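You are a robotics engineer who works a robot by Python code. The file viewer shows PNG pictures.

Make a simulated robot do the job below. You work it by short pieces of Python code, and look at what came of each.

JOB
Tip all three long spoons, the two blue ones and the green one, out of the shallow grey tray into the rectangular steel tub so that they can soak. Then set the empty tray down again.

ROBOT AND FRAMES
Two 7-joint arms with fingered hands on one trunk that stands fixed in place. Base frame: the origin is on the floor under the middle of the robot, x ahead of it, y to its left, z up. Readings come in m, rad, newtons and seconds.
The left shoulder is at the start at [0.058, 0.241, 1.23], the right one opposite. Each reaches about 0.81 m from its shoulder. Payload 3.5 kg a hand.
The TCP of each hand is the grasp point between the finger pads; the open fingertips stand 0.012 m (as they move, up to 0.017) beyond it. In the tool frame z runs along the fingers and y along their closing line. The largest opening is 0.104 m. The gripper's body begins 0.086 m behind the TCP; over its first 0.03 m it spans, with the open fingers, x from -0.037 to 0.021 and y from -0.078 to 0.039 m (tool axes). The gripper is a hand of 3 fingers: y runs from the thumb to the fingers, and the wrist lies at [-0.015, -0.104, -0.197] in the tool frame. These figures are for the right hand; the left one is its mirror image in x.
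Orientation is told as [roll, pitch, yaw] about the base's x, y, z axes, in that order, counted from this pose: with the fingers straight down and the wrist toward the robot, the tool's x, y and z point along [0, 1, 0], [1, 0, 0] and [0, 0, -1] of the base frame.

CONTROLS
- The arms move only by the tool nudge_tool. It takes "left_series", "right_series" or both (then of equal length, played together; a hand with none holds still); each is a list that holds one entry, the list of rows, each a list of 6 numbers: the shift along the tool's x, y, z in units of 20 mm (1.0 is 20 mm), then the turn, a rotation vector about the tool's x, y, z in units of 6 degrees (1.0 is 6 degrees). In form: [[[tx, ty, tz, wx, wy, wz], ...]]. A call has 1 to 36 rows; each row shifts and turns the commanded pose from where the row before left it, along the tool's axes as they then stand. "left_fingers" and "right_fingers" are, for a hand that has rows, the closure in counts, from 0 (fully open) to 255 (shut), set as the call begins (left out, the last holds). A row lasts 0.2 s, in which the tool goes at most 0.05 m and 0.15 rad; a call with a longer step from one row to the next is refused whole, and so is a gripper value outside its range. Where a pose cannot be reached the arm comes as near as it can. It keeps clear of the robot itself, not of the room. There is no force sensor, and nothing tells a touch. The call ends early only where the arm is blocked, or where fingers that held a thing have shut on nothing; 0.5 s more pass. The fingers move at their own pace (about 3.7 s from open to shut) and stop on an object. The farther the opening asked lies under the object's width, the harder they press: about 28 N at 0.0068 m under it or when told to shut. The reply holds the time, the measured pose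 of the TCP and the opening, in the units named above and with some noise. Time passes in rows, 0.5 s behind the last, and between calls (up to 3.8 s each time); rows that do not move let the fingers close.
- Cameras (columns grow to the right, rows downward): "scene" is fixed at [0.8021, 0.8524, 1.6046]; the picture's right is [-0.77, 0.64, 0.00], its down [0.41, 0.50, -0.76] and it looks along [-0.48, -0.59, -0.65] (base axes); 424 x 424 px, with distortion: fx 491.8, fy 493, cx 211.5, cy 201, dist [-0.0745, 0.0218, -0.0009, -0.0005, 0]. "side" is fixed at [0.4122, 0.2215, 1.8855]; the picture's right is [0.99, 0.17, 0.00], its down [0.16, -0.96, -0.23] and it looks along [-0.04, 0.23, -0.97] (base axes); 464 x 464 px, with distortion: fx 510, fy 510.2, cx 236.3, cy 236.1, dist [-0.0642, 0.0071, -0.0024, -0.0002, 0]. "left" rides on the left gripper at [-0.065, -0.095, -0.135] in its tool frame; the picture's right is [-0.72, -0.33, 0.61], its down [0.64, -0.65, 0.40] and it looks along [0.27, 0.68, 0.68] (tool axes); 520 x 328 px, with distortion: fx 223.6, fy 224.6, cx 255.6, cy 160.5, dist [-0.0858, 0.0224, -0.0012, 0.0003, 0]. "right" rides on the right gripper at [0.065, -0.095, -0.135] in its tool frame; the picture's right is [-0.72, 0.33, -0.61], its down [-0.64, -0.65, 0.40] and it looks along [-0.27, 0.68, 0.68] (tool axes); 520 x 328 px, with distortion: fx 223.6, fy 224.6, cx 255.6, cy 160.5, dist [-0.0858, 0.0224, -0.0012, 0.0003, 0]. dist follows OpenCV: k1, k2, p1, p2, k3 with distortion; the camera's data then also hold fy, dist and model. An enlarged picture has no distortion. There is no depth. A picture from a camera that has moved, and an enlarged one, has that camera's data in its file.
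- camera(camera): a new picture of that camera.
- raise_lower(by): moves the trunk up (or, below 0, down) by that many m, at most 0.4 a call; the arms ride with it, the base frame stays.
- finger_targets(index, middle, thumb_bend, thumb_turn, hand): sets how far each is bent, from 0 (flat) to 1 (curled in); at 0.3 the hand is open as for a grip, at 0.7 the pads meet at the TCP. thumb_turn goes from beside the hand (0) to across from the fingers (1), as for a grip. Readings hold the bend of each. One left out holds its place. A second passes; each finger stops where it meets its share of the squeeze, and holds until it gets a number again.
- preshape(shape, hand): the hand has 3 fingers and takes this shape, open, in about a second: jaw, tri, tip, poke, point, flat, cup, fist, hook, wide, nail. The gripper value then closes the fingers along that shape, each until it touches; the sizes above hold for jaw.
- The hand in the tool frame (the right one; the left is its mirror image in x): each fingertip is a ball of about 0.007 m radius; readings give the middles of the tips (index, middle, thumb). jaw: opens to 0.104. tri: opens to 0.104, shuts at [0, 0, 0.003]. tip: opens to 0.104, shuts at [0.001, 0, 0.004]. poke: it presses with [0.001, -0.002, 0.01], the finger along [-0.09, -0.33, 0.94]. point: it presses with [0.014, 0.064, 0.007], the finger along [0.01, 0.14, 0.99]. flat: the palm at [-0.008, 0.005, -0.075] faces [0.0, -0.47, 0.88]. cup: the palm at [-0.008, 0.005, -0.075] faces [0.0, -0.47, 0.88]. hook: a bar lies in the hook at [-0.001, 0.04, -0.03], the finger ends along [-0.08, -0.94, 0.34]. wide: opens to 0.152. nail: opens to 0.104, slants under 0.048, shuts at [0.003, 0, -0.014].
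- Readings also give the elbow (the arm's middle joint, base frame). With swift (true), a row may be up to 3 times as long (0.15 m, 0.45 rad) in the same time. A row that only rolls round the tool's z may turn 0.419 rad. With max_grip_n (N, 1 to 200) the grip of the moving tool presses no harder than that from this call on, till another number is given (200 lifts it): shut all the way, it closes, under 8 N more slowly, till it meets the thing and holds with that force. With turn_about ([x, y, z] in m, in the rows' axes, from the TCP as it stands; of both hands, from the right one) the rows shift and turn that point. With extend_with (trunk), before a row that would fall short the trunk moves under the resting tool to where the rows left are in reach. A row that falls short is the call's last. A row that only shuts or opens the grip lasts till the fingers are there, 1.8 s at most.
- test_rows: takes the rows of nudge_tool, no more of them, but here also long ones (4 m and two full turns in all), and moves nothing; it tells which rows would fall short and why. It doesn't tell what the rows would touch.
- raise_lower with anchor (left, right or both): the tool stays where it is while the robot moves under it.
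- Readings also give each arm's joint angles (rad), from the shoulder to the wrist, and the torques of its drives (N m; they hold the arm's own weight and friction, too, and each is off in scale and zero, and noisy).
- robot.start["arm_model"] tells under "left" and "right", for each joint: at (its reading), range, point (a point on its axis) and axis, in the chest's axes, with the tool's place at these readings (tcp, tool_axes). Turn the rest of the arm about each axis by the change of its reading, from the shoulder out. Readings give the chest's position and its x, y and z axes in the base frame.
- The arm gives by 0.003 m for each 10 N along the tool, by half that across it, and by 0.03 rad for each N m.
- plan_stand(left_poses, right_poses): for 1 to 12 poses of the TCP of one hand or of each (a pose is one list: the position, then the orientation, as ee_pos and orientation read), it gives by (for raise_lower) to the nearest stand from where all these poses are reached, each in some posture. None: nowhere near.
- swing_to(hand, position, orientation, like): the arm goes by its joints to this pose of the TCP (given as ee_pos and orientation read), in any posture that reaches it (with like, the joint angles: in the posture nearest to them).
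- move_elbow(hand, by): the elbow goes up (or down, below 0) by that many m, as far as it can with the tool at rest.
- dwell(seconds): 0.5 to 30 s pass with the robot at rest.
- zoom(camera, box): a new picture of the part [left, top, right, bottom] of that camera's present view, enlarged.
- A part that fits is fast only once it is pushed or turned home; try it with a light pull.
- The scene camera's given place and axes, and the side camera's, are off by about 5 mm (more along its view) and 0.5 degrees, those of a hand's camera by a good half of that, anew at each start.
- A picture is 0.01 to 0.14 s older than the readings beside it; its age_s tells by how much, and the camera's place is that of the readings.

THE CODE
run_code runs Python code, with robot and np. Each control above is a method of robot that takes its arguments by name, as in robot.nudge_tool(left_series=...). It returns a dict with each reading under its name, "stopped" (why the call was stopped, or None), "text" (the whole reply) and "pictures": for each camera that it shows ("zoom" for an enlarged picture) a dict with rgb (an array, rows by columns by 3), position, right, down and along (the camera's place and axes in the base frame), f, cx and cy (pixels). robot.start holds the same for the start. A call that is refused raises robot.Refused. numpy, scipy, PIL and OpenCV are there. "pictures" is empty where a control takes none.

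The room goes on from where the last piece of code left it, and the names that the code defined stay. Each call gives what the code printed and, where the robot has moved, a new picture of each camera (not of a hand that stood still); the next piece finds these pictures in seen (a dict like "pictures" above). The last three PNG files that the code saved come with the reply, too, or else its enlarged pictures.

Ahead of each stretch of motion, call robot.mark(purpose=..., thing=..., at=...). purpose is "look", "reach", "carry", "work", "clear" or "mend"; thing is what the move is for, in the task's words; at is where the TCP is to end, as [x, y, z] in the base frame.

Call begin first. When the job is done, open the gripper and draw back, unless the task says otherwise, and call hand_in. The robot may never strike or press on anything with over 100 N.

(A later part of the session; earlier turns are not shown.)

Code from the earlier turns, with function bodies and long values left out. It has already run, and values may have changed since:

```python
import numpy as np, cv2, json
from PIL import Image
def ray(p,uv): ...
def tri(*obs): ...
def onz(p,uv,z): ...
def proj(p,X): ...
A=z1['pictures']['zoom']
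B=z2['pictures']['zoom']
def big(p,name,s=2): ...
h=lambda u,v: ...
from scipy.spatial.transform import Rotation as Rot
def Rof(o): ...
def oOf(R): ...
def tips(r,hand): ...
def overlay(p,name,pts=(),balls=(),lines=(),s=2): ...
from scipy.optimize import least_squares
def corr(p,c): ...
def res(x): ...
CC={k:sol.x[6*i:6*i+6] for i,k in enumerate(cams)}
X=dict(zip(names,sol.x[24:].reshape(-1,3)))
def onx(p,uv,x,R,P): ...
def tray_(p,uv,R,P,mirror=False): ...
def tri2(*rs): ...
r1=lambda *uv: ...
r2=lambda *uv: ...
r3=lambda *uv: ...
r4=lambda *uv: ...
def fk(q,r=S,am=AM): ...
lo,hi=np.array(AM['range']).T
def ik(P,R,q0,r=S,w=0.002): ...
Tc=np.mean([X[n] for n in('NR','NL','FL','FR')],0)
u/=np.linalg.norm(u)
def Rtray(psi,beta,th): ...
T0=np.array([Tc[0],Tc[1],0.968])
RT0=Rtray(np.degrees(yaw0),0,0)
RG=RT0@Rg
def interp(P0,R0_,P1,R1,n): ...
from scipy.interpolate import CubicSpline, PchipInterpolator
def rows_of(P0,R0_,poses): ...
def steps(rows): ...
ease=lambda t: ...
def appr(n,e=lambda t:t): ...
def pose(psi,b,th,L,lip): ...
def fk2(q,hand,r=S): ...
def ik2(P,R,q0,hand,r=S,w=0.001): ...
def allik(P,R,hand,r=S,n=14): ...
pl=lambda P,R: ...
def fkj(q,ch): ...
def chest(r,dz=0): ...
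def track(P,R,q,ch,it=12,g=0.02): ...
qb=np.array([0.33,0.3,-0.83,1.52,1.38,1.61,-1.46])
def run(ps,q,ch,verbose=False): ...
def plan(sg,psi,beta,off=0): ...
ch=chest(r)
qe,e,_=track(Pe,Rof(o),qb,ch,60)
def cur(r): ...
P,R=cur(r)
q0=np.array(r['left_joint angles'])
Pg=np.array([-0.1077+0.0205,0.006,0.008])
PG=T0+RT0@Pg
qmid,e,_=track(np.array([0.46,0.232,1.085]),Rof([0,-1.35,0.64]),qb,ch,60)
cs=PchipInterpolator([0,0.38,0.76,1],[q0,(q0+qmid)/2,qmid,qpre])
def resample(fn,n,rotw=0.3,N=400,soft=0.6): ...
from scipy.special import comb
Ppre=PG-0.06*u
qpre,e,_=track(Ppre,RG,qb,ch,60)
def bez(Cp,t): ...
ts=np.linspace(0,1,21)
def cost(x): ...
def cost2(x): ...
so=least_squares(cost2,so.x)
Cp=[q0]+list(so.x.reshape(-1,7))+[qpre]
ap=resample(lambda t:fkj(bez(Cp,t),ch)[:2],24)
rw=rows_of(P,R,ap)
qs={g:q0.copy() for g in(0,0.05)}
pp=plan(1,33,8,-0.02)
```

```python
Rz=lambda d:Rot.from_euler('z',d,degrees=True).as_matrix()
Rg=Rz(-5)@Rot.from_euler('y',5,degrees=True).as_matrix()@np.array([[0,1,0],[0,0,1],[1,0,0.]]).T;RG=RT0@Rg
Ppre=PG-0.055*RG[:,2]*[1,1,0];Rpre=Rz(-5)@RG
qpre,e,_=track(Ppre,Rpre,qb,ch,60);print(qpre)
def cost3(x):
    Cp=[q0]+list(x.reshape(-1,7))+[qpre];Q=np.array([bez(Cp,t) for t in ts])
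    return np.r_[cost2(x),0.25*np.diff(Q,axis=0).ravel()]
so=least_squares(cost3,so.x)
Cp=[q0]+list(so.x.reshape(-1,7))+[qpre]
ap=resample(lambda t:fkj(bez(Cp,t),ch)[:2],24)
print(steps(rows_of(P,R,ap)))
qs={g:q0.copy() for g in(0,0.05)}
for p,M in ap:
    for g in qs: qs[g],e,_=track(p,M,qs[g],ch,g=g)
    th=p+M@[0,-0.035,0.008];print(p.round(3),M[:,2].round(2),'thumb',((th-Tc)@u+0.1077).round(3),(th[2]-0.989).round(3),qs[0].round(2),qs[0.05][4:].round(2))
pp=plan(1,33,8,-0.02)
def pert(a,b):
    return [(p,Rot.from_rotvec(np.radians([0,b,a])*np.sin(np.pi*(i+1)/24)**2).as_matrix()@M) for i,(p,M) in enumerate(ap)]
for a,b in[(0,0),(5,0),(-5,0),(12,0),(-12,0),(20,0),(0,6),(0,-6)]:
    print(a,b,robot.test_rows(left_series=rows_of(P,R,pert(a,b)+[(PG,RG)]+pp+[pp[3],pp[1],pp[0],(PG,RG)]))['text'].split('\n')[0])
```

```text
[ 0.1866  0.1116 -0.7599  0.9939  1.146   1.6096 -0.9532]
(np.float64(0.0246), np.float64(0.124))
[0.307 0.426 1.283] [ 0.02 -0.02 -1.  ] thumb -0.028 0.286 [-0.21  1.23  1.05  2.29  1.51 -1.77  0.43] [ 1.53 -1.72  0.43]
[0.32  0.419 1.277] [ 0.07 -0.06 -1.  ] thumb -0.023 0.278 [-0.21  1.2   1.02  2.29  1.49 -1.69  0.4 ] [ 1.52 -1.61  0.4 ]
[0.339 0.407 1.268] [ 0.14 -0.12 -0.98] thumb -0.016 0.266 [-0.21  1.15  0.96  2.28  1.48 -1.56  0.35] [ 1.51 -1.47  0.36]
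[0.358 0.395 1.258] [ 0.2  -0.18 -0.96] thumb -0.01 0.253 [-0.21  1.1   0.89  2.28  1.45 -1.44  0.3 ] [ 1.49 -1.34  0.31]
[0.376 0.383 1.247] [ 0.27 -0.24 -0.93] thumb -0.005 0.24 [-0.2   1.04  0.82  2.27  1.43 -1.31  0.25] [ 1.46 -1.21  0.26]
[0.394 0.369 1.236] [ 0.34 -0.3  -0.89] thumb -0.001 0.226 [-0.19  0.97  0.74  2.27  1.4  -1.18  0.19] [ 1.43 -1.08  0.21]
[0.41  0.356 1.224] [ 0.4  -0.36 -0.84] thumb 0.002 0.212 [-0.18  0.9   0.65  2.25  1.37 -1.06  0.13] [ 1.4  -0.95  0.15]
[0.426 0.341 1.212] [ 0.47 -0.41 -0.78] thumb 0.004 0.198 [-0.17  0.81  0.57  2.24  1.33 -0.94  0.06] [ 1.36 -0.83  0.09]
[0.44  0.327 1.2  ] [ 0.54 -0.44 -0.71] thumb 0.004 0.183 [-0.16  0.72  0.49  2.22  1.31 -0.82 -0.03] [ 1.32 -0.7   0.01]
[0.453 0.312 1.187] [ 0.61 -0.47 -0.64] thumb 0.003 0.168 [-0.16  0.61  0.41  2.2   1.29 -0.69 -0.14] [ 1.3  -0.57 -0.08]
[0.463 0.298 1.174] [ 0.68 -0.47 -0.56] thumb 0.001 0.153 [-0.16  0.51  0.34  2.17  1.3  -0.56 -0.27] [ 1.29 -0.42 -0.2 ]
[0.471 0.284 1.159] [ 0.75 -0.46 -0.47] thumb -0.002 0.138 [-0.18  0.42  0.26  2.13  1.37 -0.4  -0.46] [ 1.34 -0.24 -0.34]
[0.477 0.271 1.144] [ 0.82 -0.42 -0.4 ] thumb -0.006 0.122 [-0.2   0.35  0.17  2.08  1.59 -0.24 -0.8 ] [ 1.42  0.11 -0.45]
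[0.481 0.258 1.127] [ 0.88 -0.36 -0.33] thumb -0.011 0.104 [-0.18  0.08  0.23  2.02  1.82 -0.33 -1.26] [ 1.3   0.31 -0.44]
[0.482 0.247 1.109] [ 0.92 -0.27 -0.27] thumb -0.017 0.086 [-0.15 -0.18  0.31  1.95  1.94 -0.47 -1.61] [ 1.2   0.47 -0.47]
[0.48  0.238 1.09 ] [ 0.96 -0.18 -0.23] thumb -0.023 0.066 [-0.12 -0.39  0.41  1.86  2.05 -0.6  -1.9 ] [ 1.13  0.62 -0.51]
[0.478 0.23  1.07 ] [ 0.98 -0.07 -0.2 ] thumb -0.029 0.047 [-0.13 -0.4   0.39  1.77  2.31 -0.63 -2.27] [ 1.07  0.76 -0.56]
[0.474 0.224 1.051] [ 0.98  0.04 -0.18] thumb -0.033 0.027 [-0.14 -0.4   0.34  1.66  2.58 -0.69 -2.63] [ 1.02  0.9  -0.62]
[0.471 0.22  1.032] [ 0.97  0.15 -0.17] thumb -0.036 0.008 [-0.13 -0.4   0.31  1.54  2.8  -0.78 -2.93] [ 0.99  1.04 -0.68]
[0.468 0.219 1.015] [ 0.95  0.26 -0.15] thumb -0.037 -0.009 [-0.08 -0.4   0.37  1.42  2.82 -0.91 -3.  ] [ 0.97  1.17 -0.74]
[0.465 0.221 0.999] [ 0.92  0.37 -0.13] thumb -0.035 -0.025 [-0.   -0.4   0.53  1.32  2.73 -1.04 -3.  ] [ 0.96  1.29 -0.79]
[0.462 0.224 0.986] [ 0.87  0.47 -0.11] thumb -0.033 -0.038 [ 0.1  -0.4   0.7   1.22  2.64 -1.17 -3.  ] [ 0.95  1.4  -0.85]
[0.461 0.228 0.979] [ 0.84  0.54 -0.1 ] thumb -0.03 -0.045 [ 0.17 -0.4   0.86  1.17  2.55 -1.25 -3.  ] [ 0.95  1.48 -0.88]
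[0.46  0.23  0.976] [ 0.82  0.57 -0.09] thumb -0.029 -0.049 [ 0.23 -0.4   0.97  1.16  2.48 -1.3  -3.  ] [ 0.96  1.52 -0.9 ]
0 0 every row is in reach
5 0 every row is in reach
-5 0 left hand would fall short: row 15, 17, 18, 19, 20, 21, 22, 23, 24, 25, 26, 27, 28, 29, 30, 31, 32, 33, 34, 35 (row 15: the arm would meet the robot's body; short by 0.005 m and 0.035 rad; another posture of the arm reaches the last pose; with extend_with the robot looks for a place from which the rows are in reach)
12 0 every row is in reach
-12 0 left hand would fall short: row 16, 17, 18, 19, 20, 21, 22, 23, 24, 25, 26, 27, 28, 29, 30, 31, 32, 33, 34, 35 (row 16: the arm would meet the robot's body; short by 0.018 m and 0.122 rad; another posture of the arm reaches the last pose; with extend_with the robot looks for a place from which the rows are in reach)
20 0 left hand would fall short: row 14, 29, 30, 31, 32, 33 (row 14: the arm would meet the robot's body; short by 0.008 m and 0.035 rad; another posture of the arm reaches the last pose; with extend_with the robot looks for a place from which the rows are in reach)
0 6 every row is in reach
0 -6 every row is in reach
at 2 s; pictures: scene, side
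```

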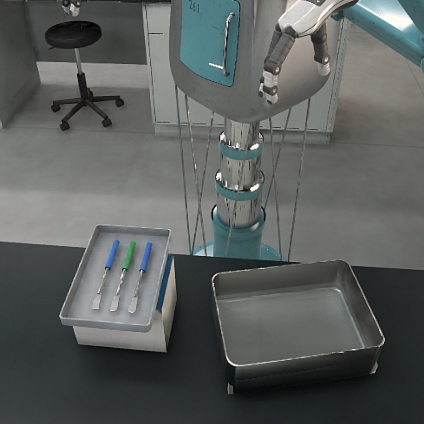

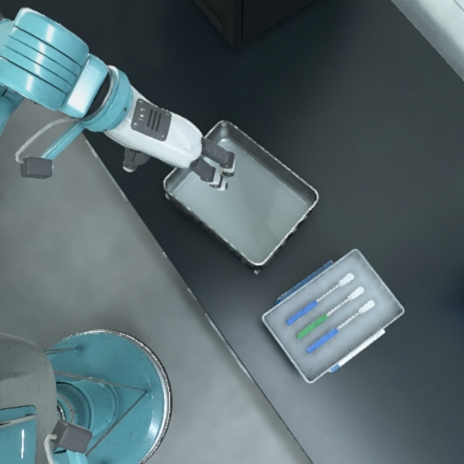

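```python
apx=pert(6,0);rw=rows_of(P,R,apx);print(steps(rw))
t=robot.test_rows(left_series=rows_of(P,R,apx+[(PG,RG)]+pp))['text'];print(t)
if t.startswith('every'):
    robot.mark(purpose='reach',thing='shallow grey tray',at=[float(x) for x in PG])
    r=robot.nudge_tool(left_series=rw,left_fingers=115);print(r['text'],r['stopped'])
    print(Ppre,oOf(Rpre))
```

```text
(np.float64(0.0246), np.float64(0.117))
every row is in reach
left fingertips at the last pose, as now bent (base frame): [[0.262, 0.546, 0.973], [0.27, 0.535, 0.962], [0.303, 0.486, 1.065]]
t: 7.5
left_ee_pos: [0.4607, 0.2291, 0.976]
left_orientation: [0.014, -1.488, 0.597]
left_opening: 0.0563
left_shape: jaw
left_bend: [0.48, 0.48, 0.49, 1.0]
left_fingertips: [[-0.006, 0.0358, 0.0042], [0.0106, 0.0363, 0.0038], [0.0, -0.0361, 0.0035]]
left_joint angles: [0.087, -0.035, -0.415, 0.998, 0.805, 1.456, -0.852]
left_joint torques: [5.76, -1.71, -0.03, 5.35, -0.26, 0.77, 0.12]
left_elbow: [0.0759, 0.219, 1.05]
right_ee_pos: [0.4037, 0.0732, 1.3322]
right_orientation: [0.001, 0.001, 0.001]
right_opening: 0.1034
right_shape: jaw
right_bend: [0.3, 0.3, 0.3, 0.97]
right_fingertips: [[0.0056, 0.0578, 0.0033], [-0.0103, 0.059, 0.0035], [0.0003, -0.0602, 0.0017]]
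right_joint angles: [2.098, 0.024, -1.459, 1.644, -1.721, 1.688, -1.541]
right_joint torques: [7.52, 2.49, 5.0, -2.63, -0.66, -0.03, -0.16]
right_elbow: [0.3003, -0.2173, 1.4951]
left joints allow a turn about the tool's z of: [1.396, 0.0]
trunk travel left (down, up): [-0.446, 0.308]
chest position: [0.0142, -0.0001, 1.3517]
chest axes: [[0.9992, 0.0, -0.0409], [0.0, 1.0, 0.0], [0.0409, 0.0, 0.9992]] None
[0.4599 0.2296 0.976 ] [-0.     -1.4835  0.6067]
at 8 s; pictures: scene, left, side
```

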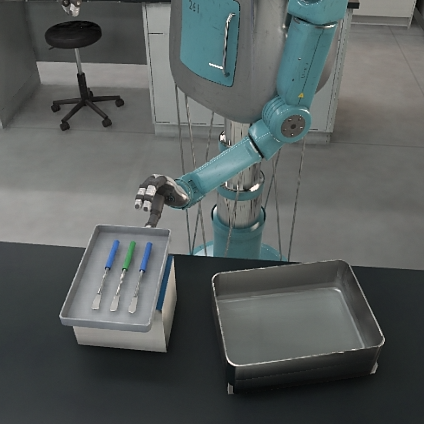

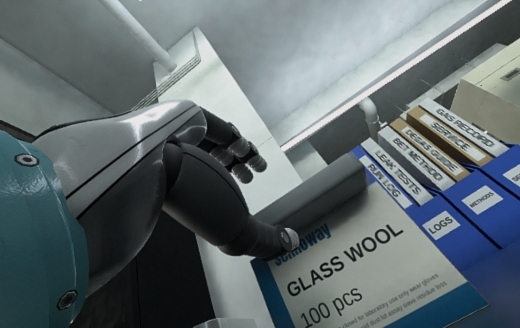

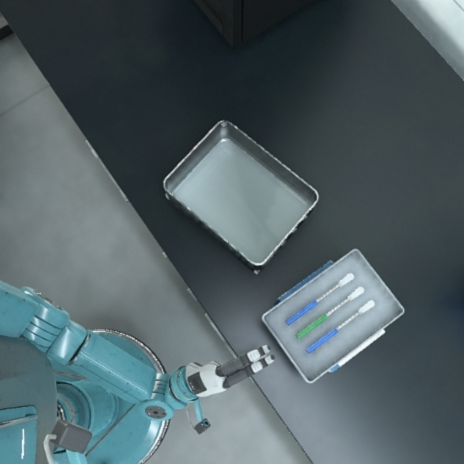

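```python
def traylines(T,RT):
    L=[]
    for z in(0,0.021):
        L.append([T+RT@np.array([a*0.108,b*0.071,z]) for a,b in[(-1,-1),(-1,1),(1,1),(1,-1),(-1,-1)]])
    return L
def zz(cam,box): return corr(robot.zoom(camera=cam,box=box)['pictures']['zoom'],CC[cam])
bl=[(t,0.007) for t in tips(r,'left')]
a1=zz('scene',[85,160,205,280]);a2=zz('side',[215,290,335,410]);a3=zz('left',[170,90,420,290])
for a,n in((a1,'o1'),(a2,'o2'),(a3,'o3')): overlay(a,n+'.png',balls=bl,lines=traylines(T0,RT0)+[[X['bNL'],X['bNR']]])
```

```text
at 8 s; pictures: o1.png, o2.png, o3.png
```

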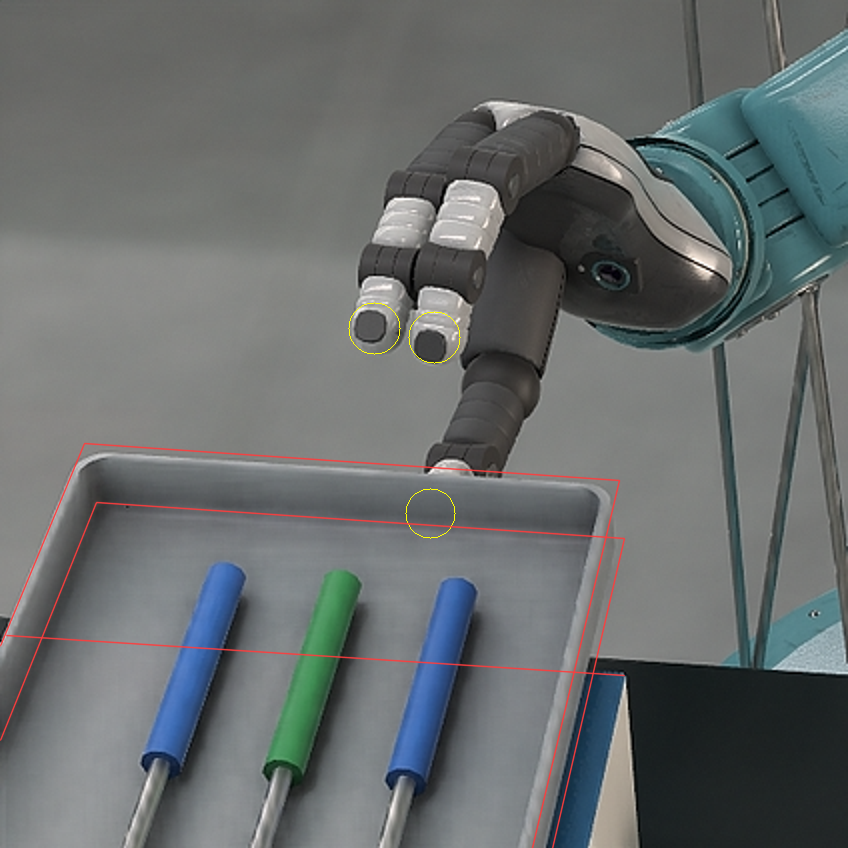

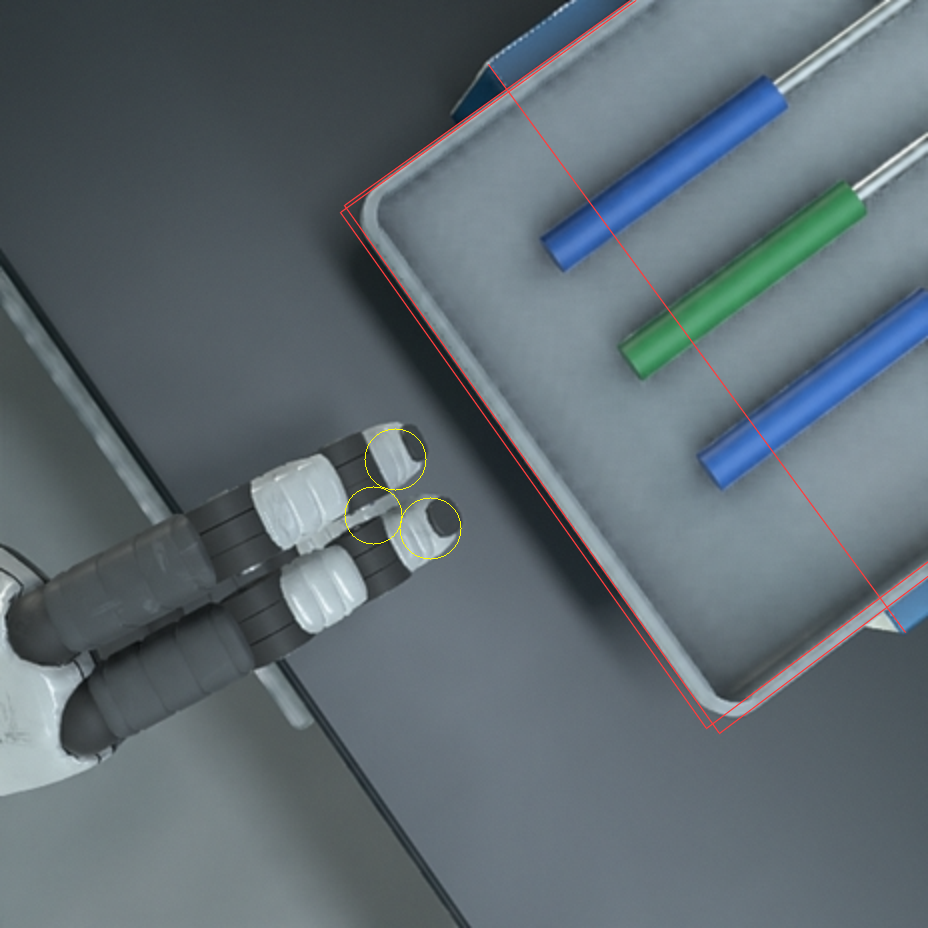

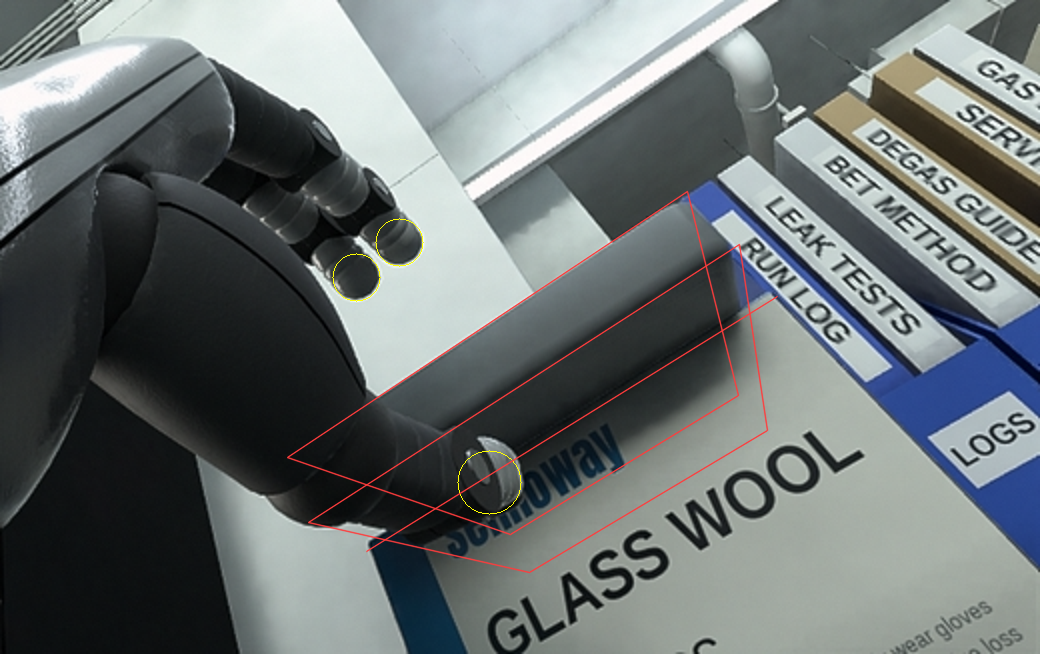

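```python
P,R=cur(r)
s1=lambda *uv:tray_(a1,h(*uv),R,P);s2=lambda *uv:tray_(a2,h(*uv),R,P);s3=lambda *uv:tray_(a3,h(*uv),R,P)
print('idx PIP',onx(a3,h(321,135),-0.016,R,P),tri2(s1(417,197),s2(262,622)))
print('idx DIP',onx(a3,h(380,190),-0.014,R,P),tri2(s1(388,270),s2(370,565)))
print('mid PIP',onx(a1,h(514,181),0.021,R,P),tri2(s1(481,180),s2(232,535)))
print('mid DIP',onx(a1,h(477,277),0.0195,R,P),tri2(s1(449,275),s2(347,476)))
print('thumb IP',onx(a1,h(462,470),-0.002,R,P),tri2(s1(462,470),s3(440,487)))
print('thumb MCP',onx(a1,h(502,388),-0.004,R,P),tri2(s1(502,388),s3(325,460)))
a4=zz('left',[200,180,320,280]);im=(255*(a4['rgb']/255.)**0.5).astype(np.uint8);a4['rgb']=im;overlay(a4,'o1.png',balls=bl)
```

```text
idx PIP [-0.016   0.0428 -0.036 ] (array([-0.0085,  0.044 , -0.0382]), [0.0008, 0.0008])
idx DIP [-0.014   0.0403 -0.0114] (array([-0.0074,  0.0417, -0.0118]), [0.0002, 0.0002])
mid PIP [ 0.021   0.0587 -0.0356] (array([ 0.0112,  0.0553, -0.0374]), [0.0005, 0.0005])
mid DIP [ 0.0195  0.0486 -0.0085] (array([ 0.0117,  0.0473, -0.0087]), [0.0002, 0.0002])
thumb IP [-0.002  -0.0472 -0.0231] (array([ 0.0009, -0.0401, -0.0172]), [0.0002, 0.0002])
thumb MCP [-0.004  -0.0516 -0.0602] (array([ 0.0005, -0.0411, -0.0507]), [0.0003, 0.0003])
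at 8 s; pictures: o1.png
```

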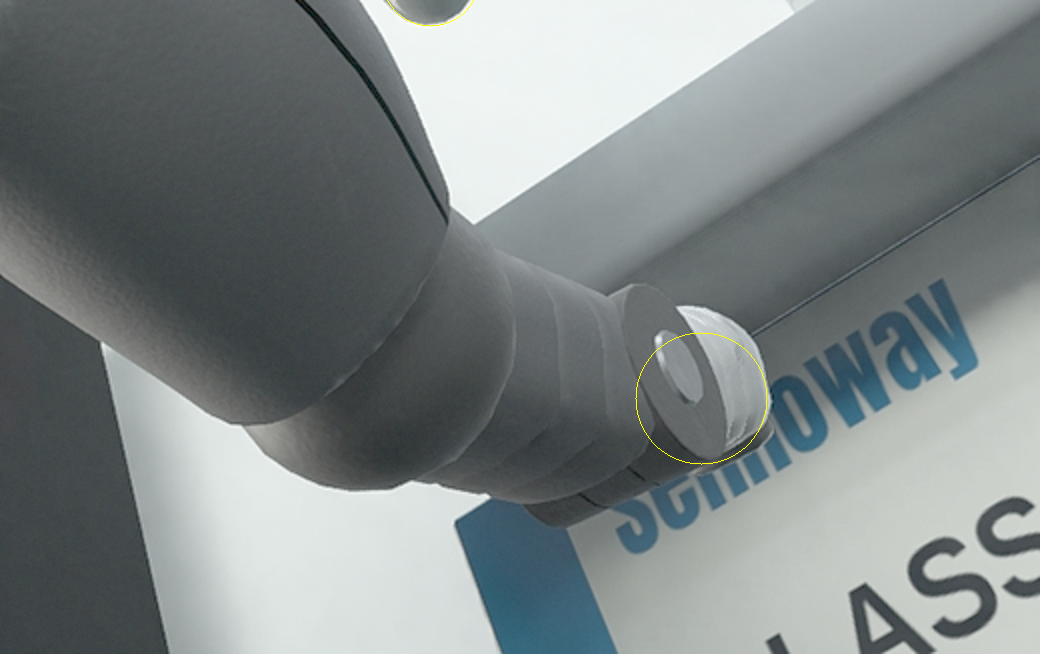

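```python
T0=np.array([Tc[0],Tc[1],0.969])+0.001*u
Rg=Rz(-4)@Rot.from_euler('y',9,degrees=True).as_matrix()@np.array([[0,1,0],[0,0,1],[1,0,0.]]).T;RG=RT0@Rg
Pg=np.array([-0.0872,0.001,0.0035]);PG=T0+RT0@Pg
pp=plan(1,33,8,-0.02)
def frac(P0,R0_,P1,R1,ks):
    rv=Rot.from_matrix(R0_.T@R1).as_rotvec()
    return [(P0+(P1-P0)*k,R0_@Rot.from_rotvec(rv*k).as_matrix()) for k in ks]
adv=frac(P,R,PG,RG,[.12,.36,.64,.88,1])
t=robot.test_rows(left_series=rows_of(P,R,adv+pp+pp[-2::-1]+[(PG,RG)]))['text'];print(t,PG)
if t.startswith('every'):
    robot.mark(purpose='reach',thing='shallow grey tray',at=[float(x) for x in PG])
    r=robot.nudge_tool(left_series=rows_of(P,R,adv));print(r['text'][:520],r['stopped'])
    bl=[(t,0.007) for t in tips(r,'left')]
    a1=zz('scene',[75,175,195,295]);a2=zz('side',[235,280,355,400]);a3=zz('left',[170,90,420,290])
    for a,n in((a1,'o1'),(a2,'o2'),(a3,'o3')): overlay(a,n+'.png',balls=bl,lines=traylines(T0,RT0))
```

```text
every row is in reach
left fingertips at the last pose, as now bent (base frame): [[0.517, 0.265, 1.009], [0.506, 0.278, 1.009], [0.504, 0.261, 0.938]] [0.5062 0.2618 0.9725]
t: 9.0
left_ee_pos: [0.5073, 0.2639, 0.9739]
left_orientation: [-0.027, -1.419, 0.731]
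left_opening: 0.0563
left_shape: jaw
left_bend: [0.48, 0.48, 0.49, 1.0]
left_fingertips: [[-0.006, 0.0358, 0.0042], [0.0106, 0.0363, 0.0038], [0.0, -0.0361, 0.0035]]
left_joint angles: [0.26, -0.014, -0.452, 0.852, 1.012, 1.459, -0.895]
left_joint torques: [8.4, -1.31, 0.52, 5.34, -0.31, 0.61, 0.05]
left_elbow: [0.1241, 0.2266, 1.064]
right_ee_pos: [0.403, 0.074, 1.3326]
right_orientation: [0.001, -0.001, 0.001]
right_opening: 0. None
at 9 s; pictures: scene, left, side, o1.png, o2.png, o3.png
```

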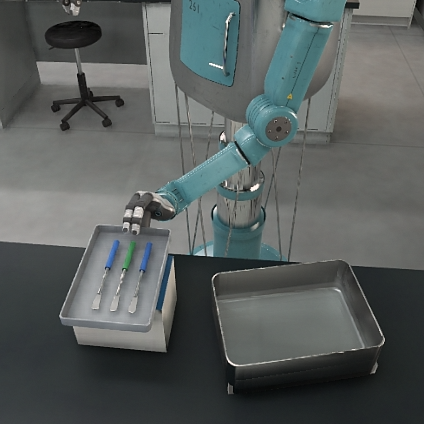

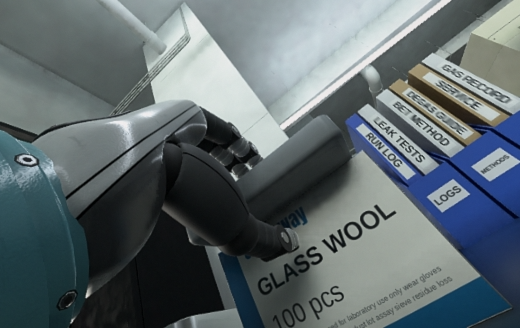

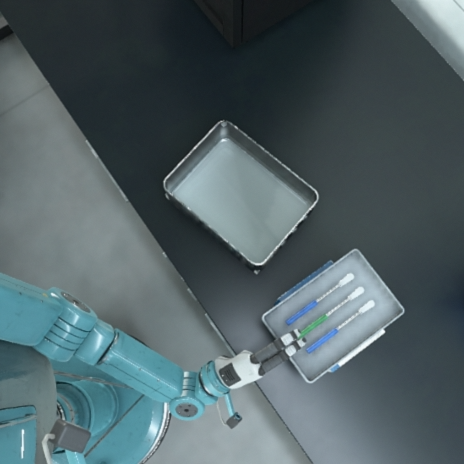

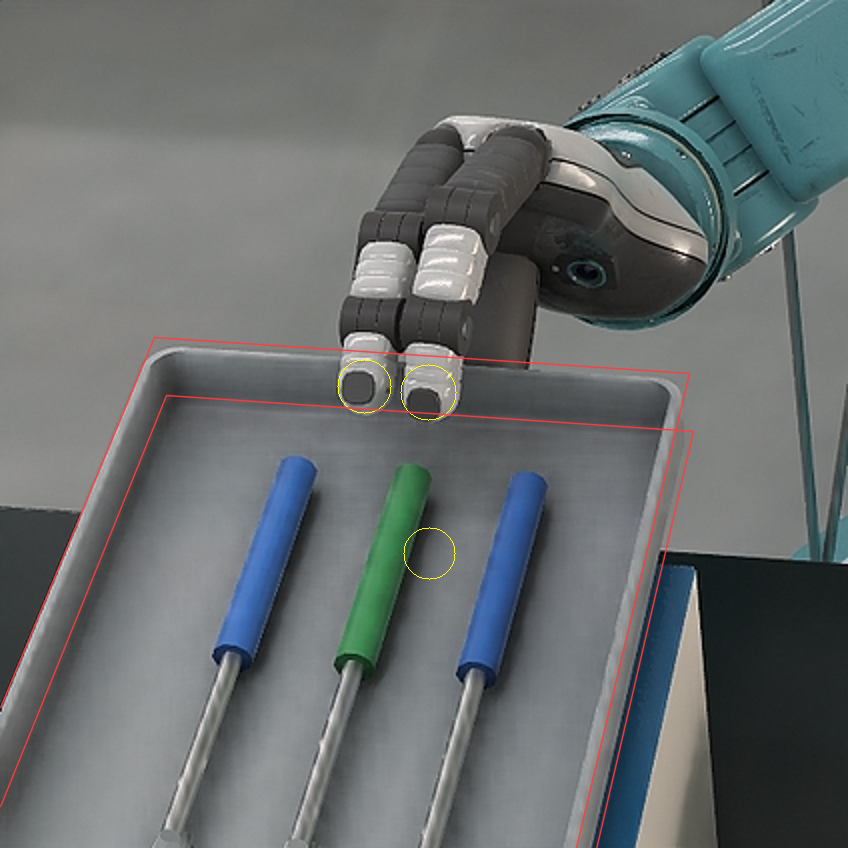

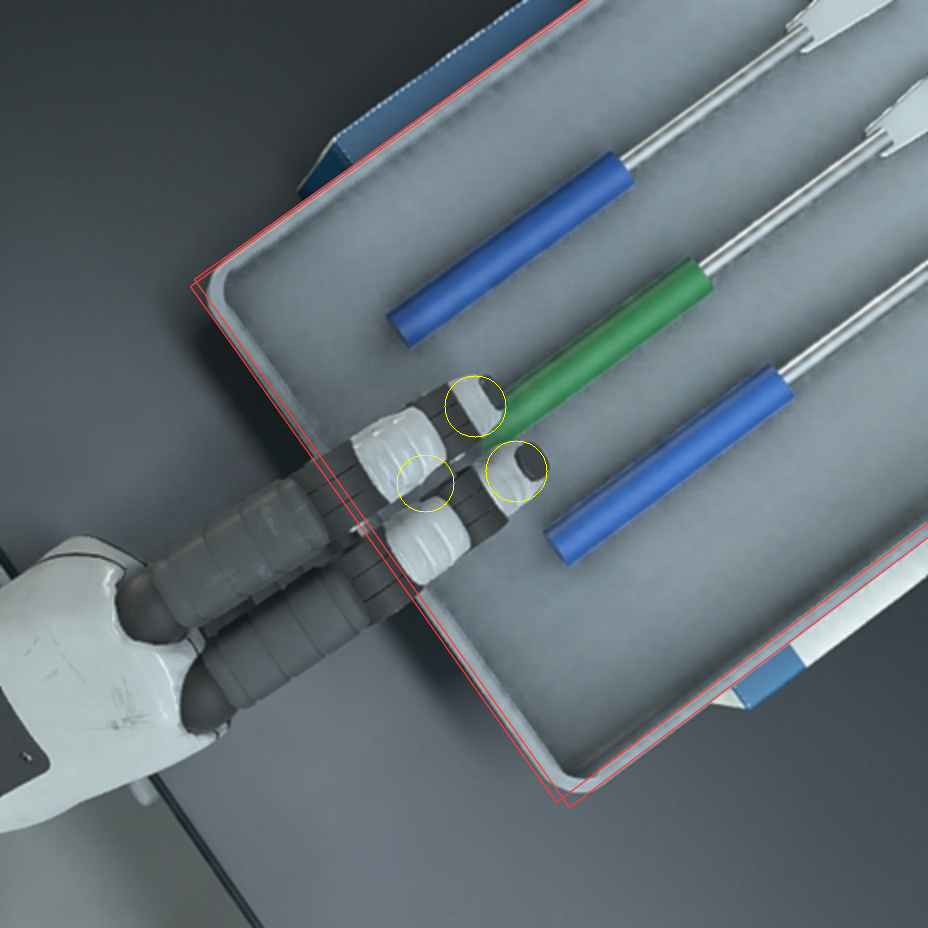

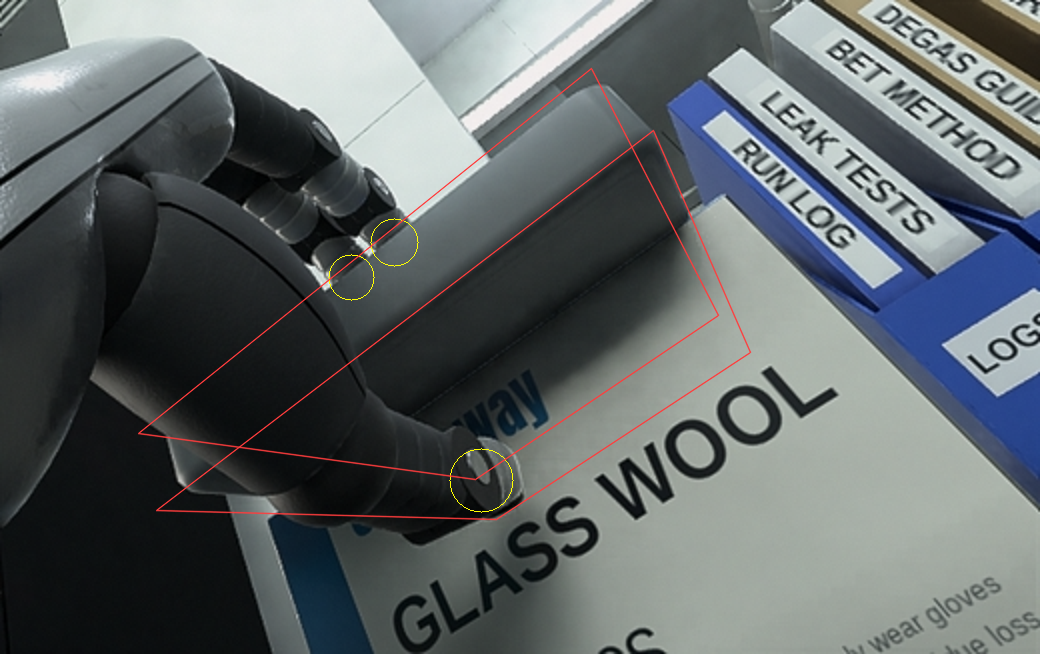

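```python
P,R=cur(r)
d=-0.0015*u+np.array([0,0,-0.0015])
robot.mark(purpose='reach',thing='shallow grey tray',at=[float(x) for x in P+d])
r=robot.nudge_tool(left_series=rows_of(P,R,[(P+d/2,R)]+[(P+d,R)]*8),left_fingers=255);print(r['text'][:520],r['stopped'])
bl=[(t,0.007) for t in tips(r,'left')]
a1=zz('scene',[40,180,210,350]);a2=zz('side',[245,235,410,400]);a3=zz('left',[170,90,420,290])
for a,n in((a1,'o1'),(a2,'o2'),(a3,'o3')): overlay(a,n+'.png',balls=bl,lines=traylines(T0,RT0))
```

```text
t: 11.4
left_ee_pos: [0.5061, 0.261, 0.972]
left_orientation: [-0.023, -1.417, 0.728]
left_opening: 0.0048
left_shape: jaw
left_bend: [0.68, 0.64, 0.71, 1.0]
left_fingertips: [[-0.0059, 0.0098, 0.0038], [0.011, 0.0154, 0.0038], [0.0002, -0.0089, 0.0035]]
left_joint angles: [0.258, -0.017, -0.454, 0.846, 1.011, 1.463, -0.892]
left_joint torques: [8.5, -1.9, 0.03, 4.61, -0.29, 0.69, 0.08]
left_elbow: [0.1247, 0.2219, 1.0654]
right_ee_pos: [0.4031, 0.074, 1.3325]
right_orientation: [0.001, -0.001, 0.001]
right_opening None
at 11 s; pictures: scene, left, side, o1.png, o2.png, o3.png
```

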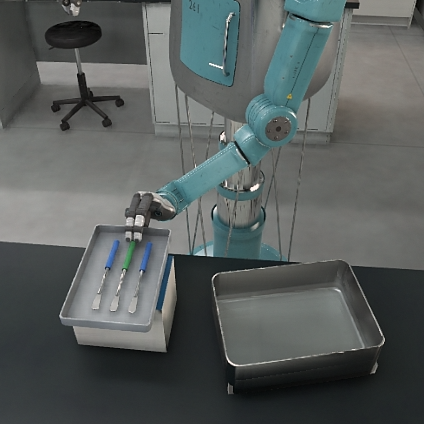

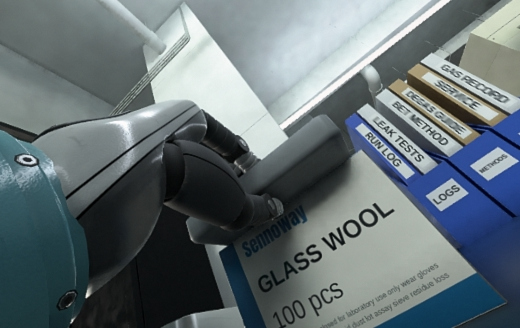

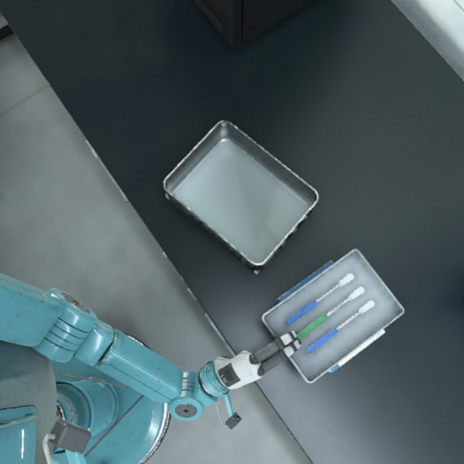

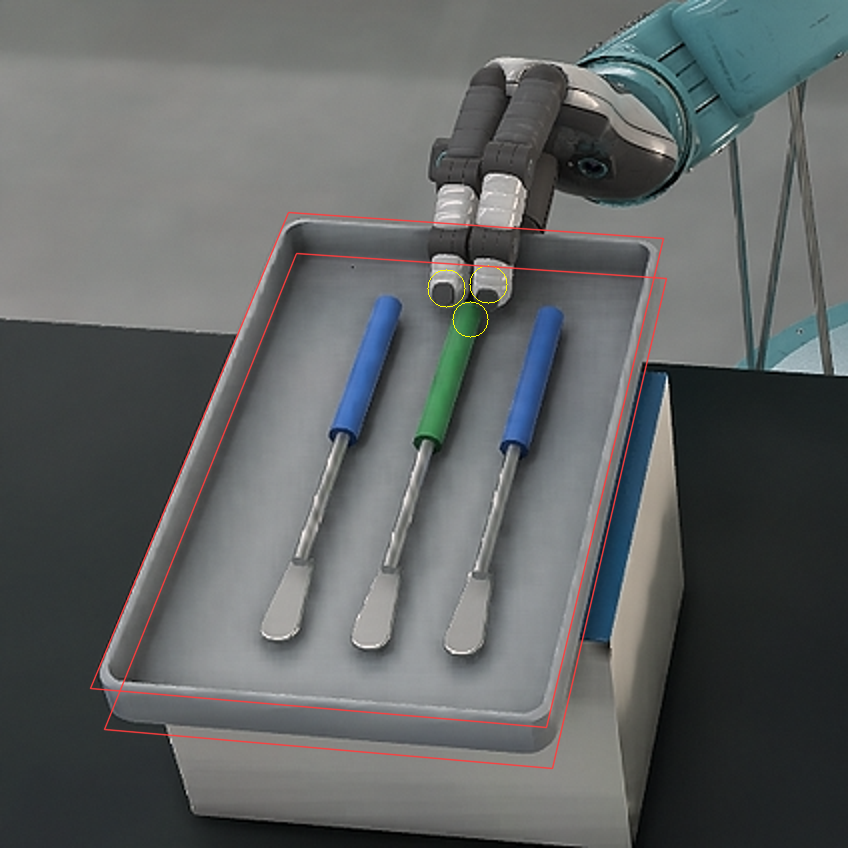

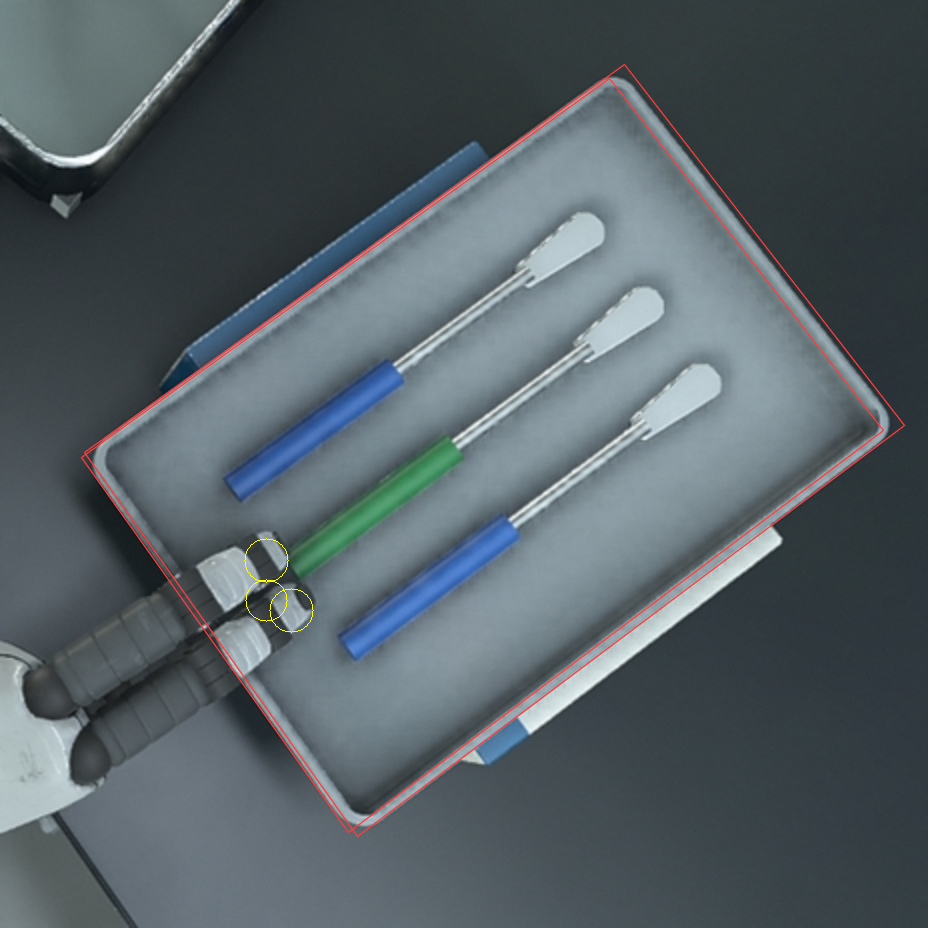

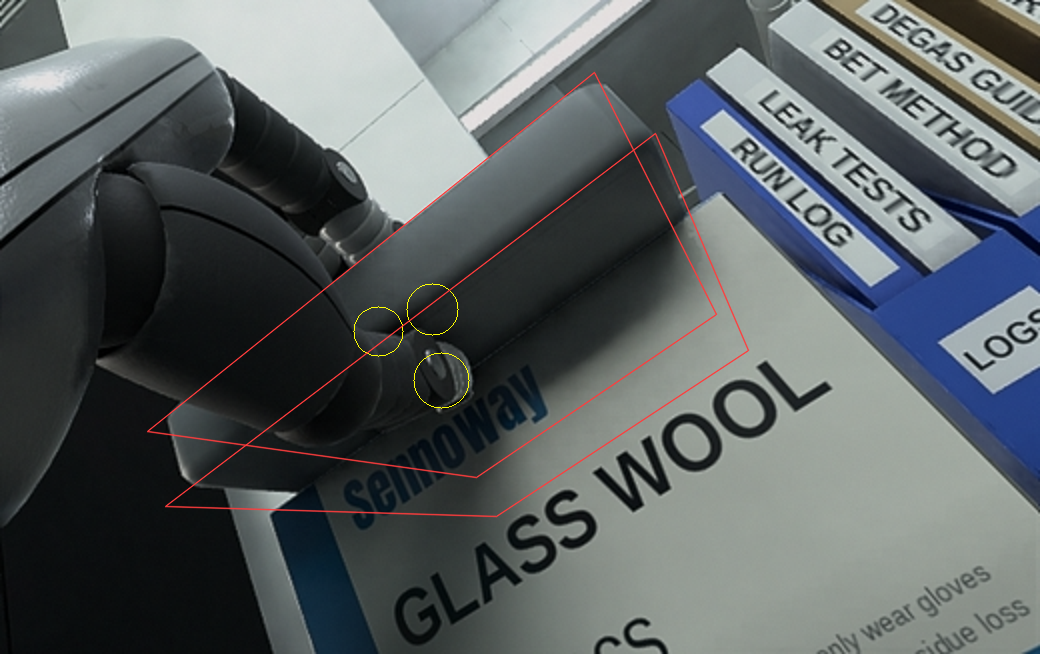

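```python
c=robot.camera(camera='scene');print(c['text'][:500])
a1=zz('scene',[110,215,158,263]);a2=zz('side',[272,315,322,365]);a3=zz('left',[205,130,305,235])
a3['rgb']=(255*(a3['rgb']/255.)**0.5).astype(np.uint8)
for a,n in((a1,'o1'),(a2,'o2'),(a3,'o3')): overlay(a,n+'.png')
B2=robot.zoom(camera='side',box=[250,235,415,400])['pictures']['zoom']
A2=robot.zoom(camera='scene',box=[40,205,200,365])['pictures']['zoom']
df=lambda a,b:np.clip(128+2*(a['rgb'].astype(int)-b['rgb']),0,255).astype(np.uint8)
Image.fromarray(np.hstack([df(B2,B)[:424],df(A2,A)])).resize((1776,848),Image.BICUBIC).save('o3.png')
```

```text
taken
at 11 s; pictures: o1.png, o2.png, o3.png
```

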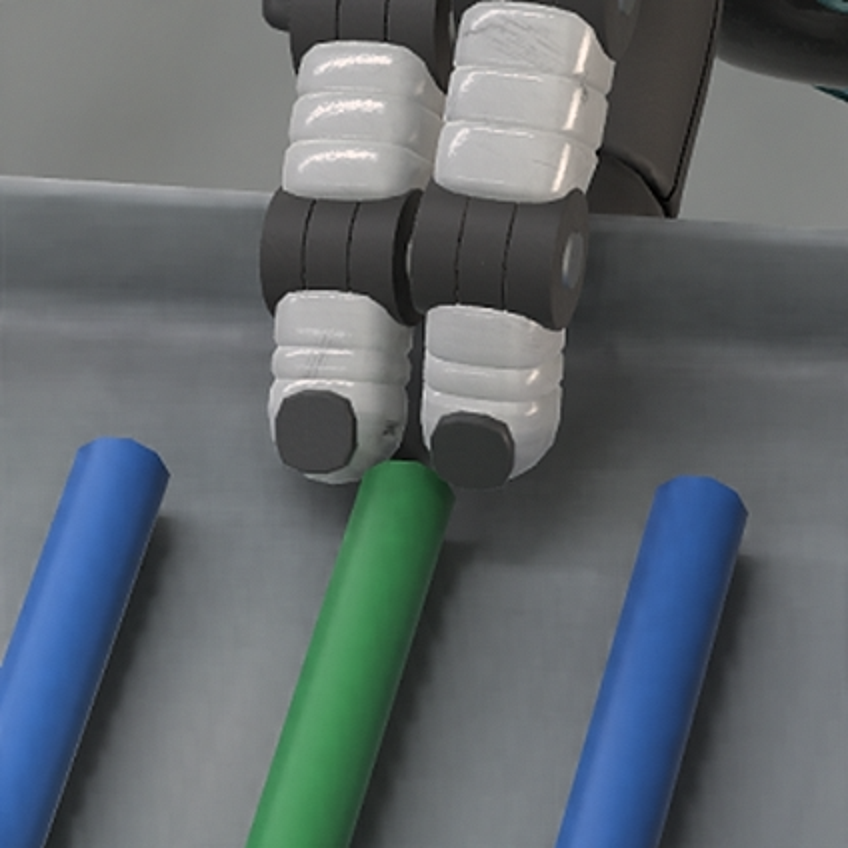

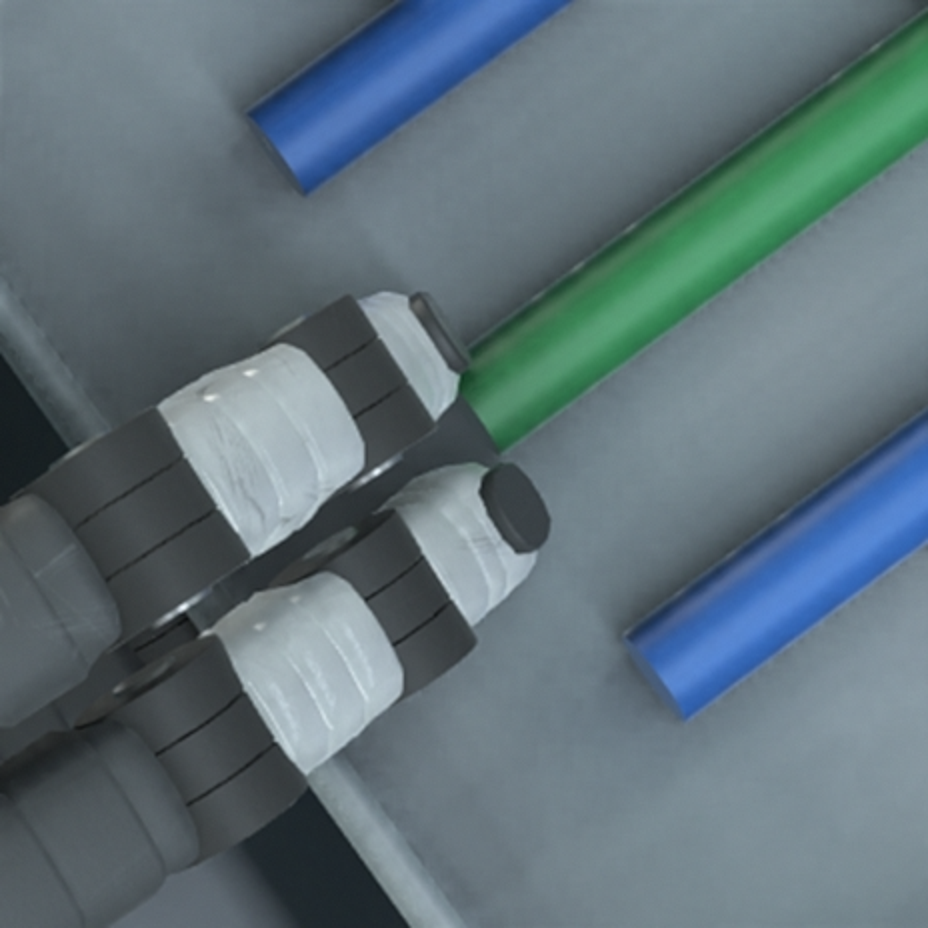

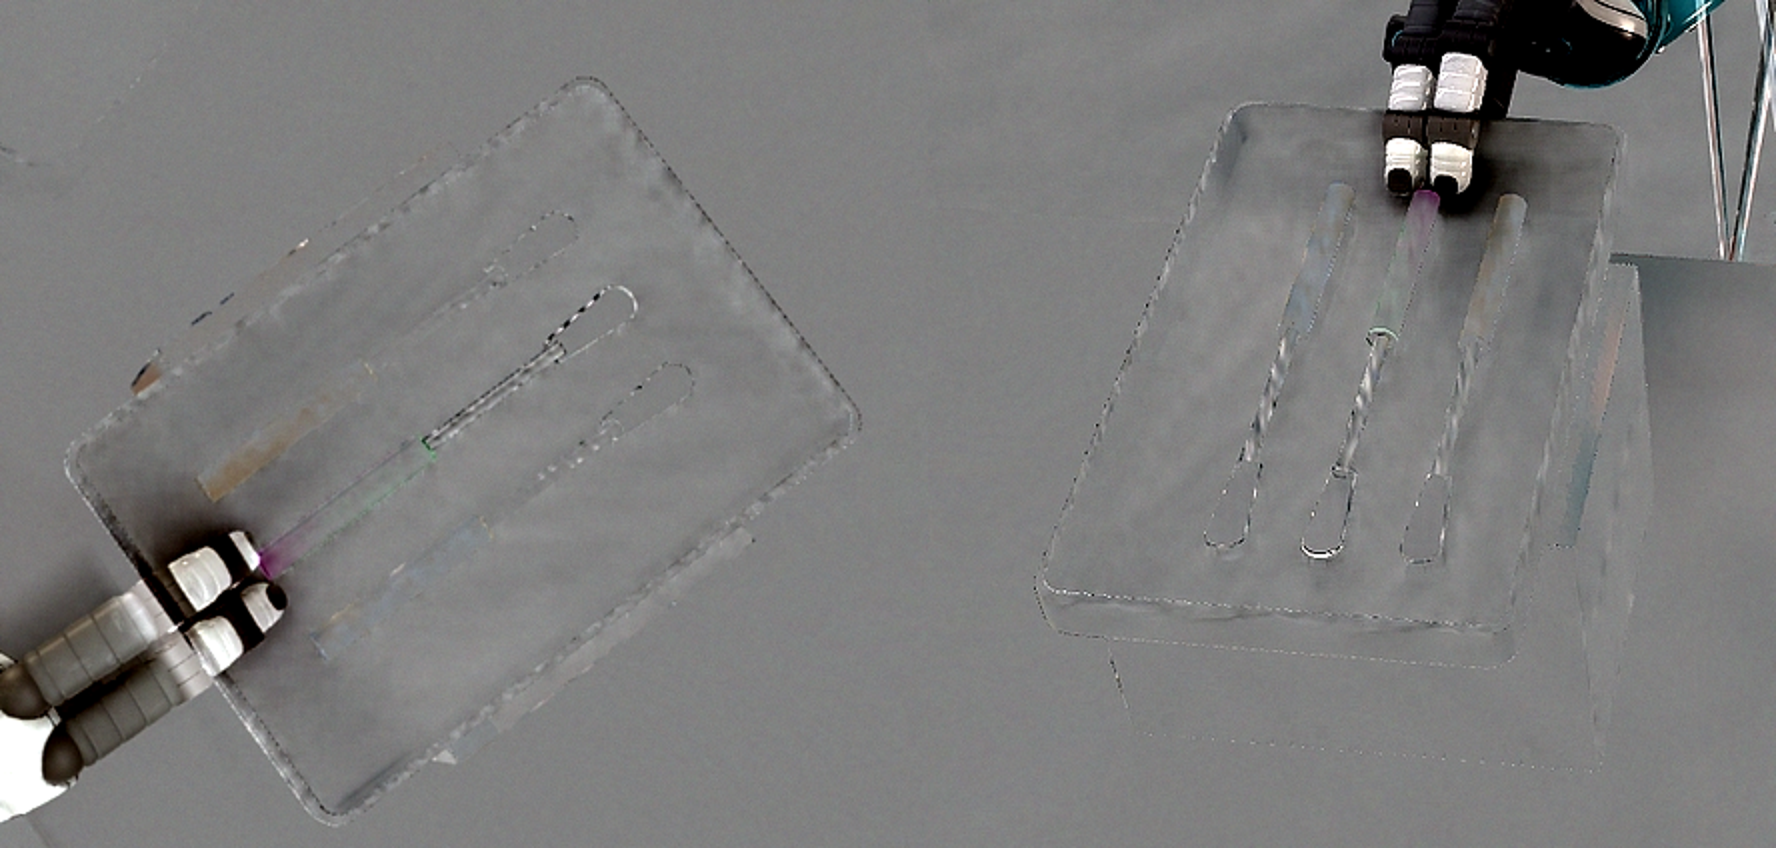

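```python
P,R=cur(r)
d=-0.004*u+np.array([0,0,0.0003])
robot.mark(purpose='mend',thing='shallow grey tray',at=[float(x) for x in P+d])
r=robot.nudge_tool(left_series=rows_of(P,R,[(P,R),(P+d/2,R),(P+d,R)]),left_fingers=210);print(r['text'][:300],r['stopped'])
r=robot.nudge_tool(left_series=[[[0.]*6]*4],left_fingers=255);print(r['text'][:450],r['stopped'])
a1=zz('scene',[110,215,158,263]);a2=zz('side',[272,315,322,365])
for a,n in((a1,'o1'),(a2,'o2')): overlay(a,n+'.png')
B2=robot.zoom(camera='side',box=[250,235,415,400])['pictures']['zoom']
A2=robot.zoom(camera='scene',box=[40,205,200,365])['pictures']['zoom']
Image.fromarray(np.hstack([df(B2,B)[:424],df(A2,A)])).resize((1776,848),Image.BICUBIC).save('o3.png')
```

```text
t: 13.1
left_ee_pos: [0.5015, 0.2598, 0.9721]
left_orientation: [-0.023, -1.417, 0.728]
left_opening: 0.0161
left_shape: jaw
left_bend: [0.62, 0.62, 0.64, 1.0]
left_fingertips: [[-0.0059, 0.016, 0.0038], [0.0107, 0.0167, 0.0042], [-0.0005, -0.0167, 0.0033]]
left_joint angles: [0.25, -0.021, -0.456,  None
t: 14.9
left_ee_pos: [0.5016, 0.26, 0.9717]
left_orientation: [-0.005, -1.409, 0.712]
left_opening: 0.003
left_shape: jaw
left_bend: [0.71, 0.7, 0.69, 1.0]
left_fingertips: [[-0.0017, 0.0053, 0.002], [0.0122, 0.006, 0.0032], [0.0014, -0.0077, 0.0016]]
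left_joint angles: [0.244, -0.021, -0.452, 0.867, 1.009, 1.457, -0.909]
left_joint torques: [8.52, -1.1, 0.13, 6.12, -0.44, 0.81, 0.17]
left_elbow: [0.1242, 0.2235, 1.059]
right_ee_pos: [0.4032, 0.0 None
at 15 s; pictures: scene, left, side, o1.png, o2.png, o3.png
```

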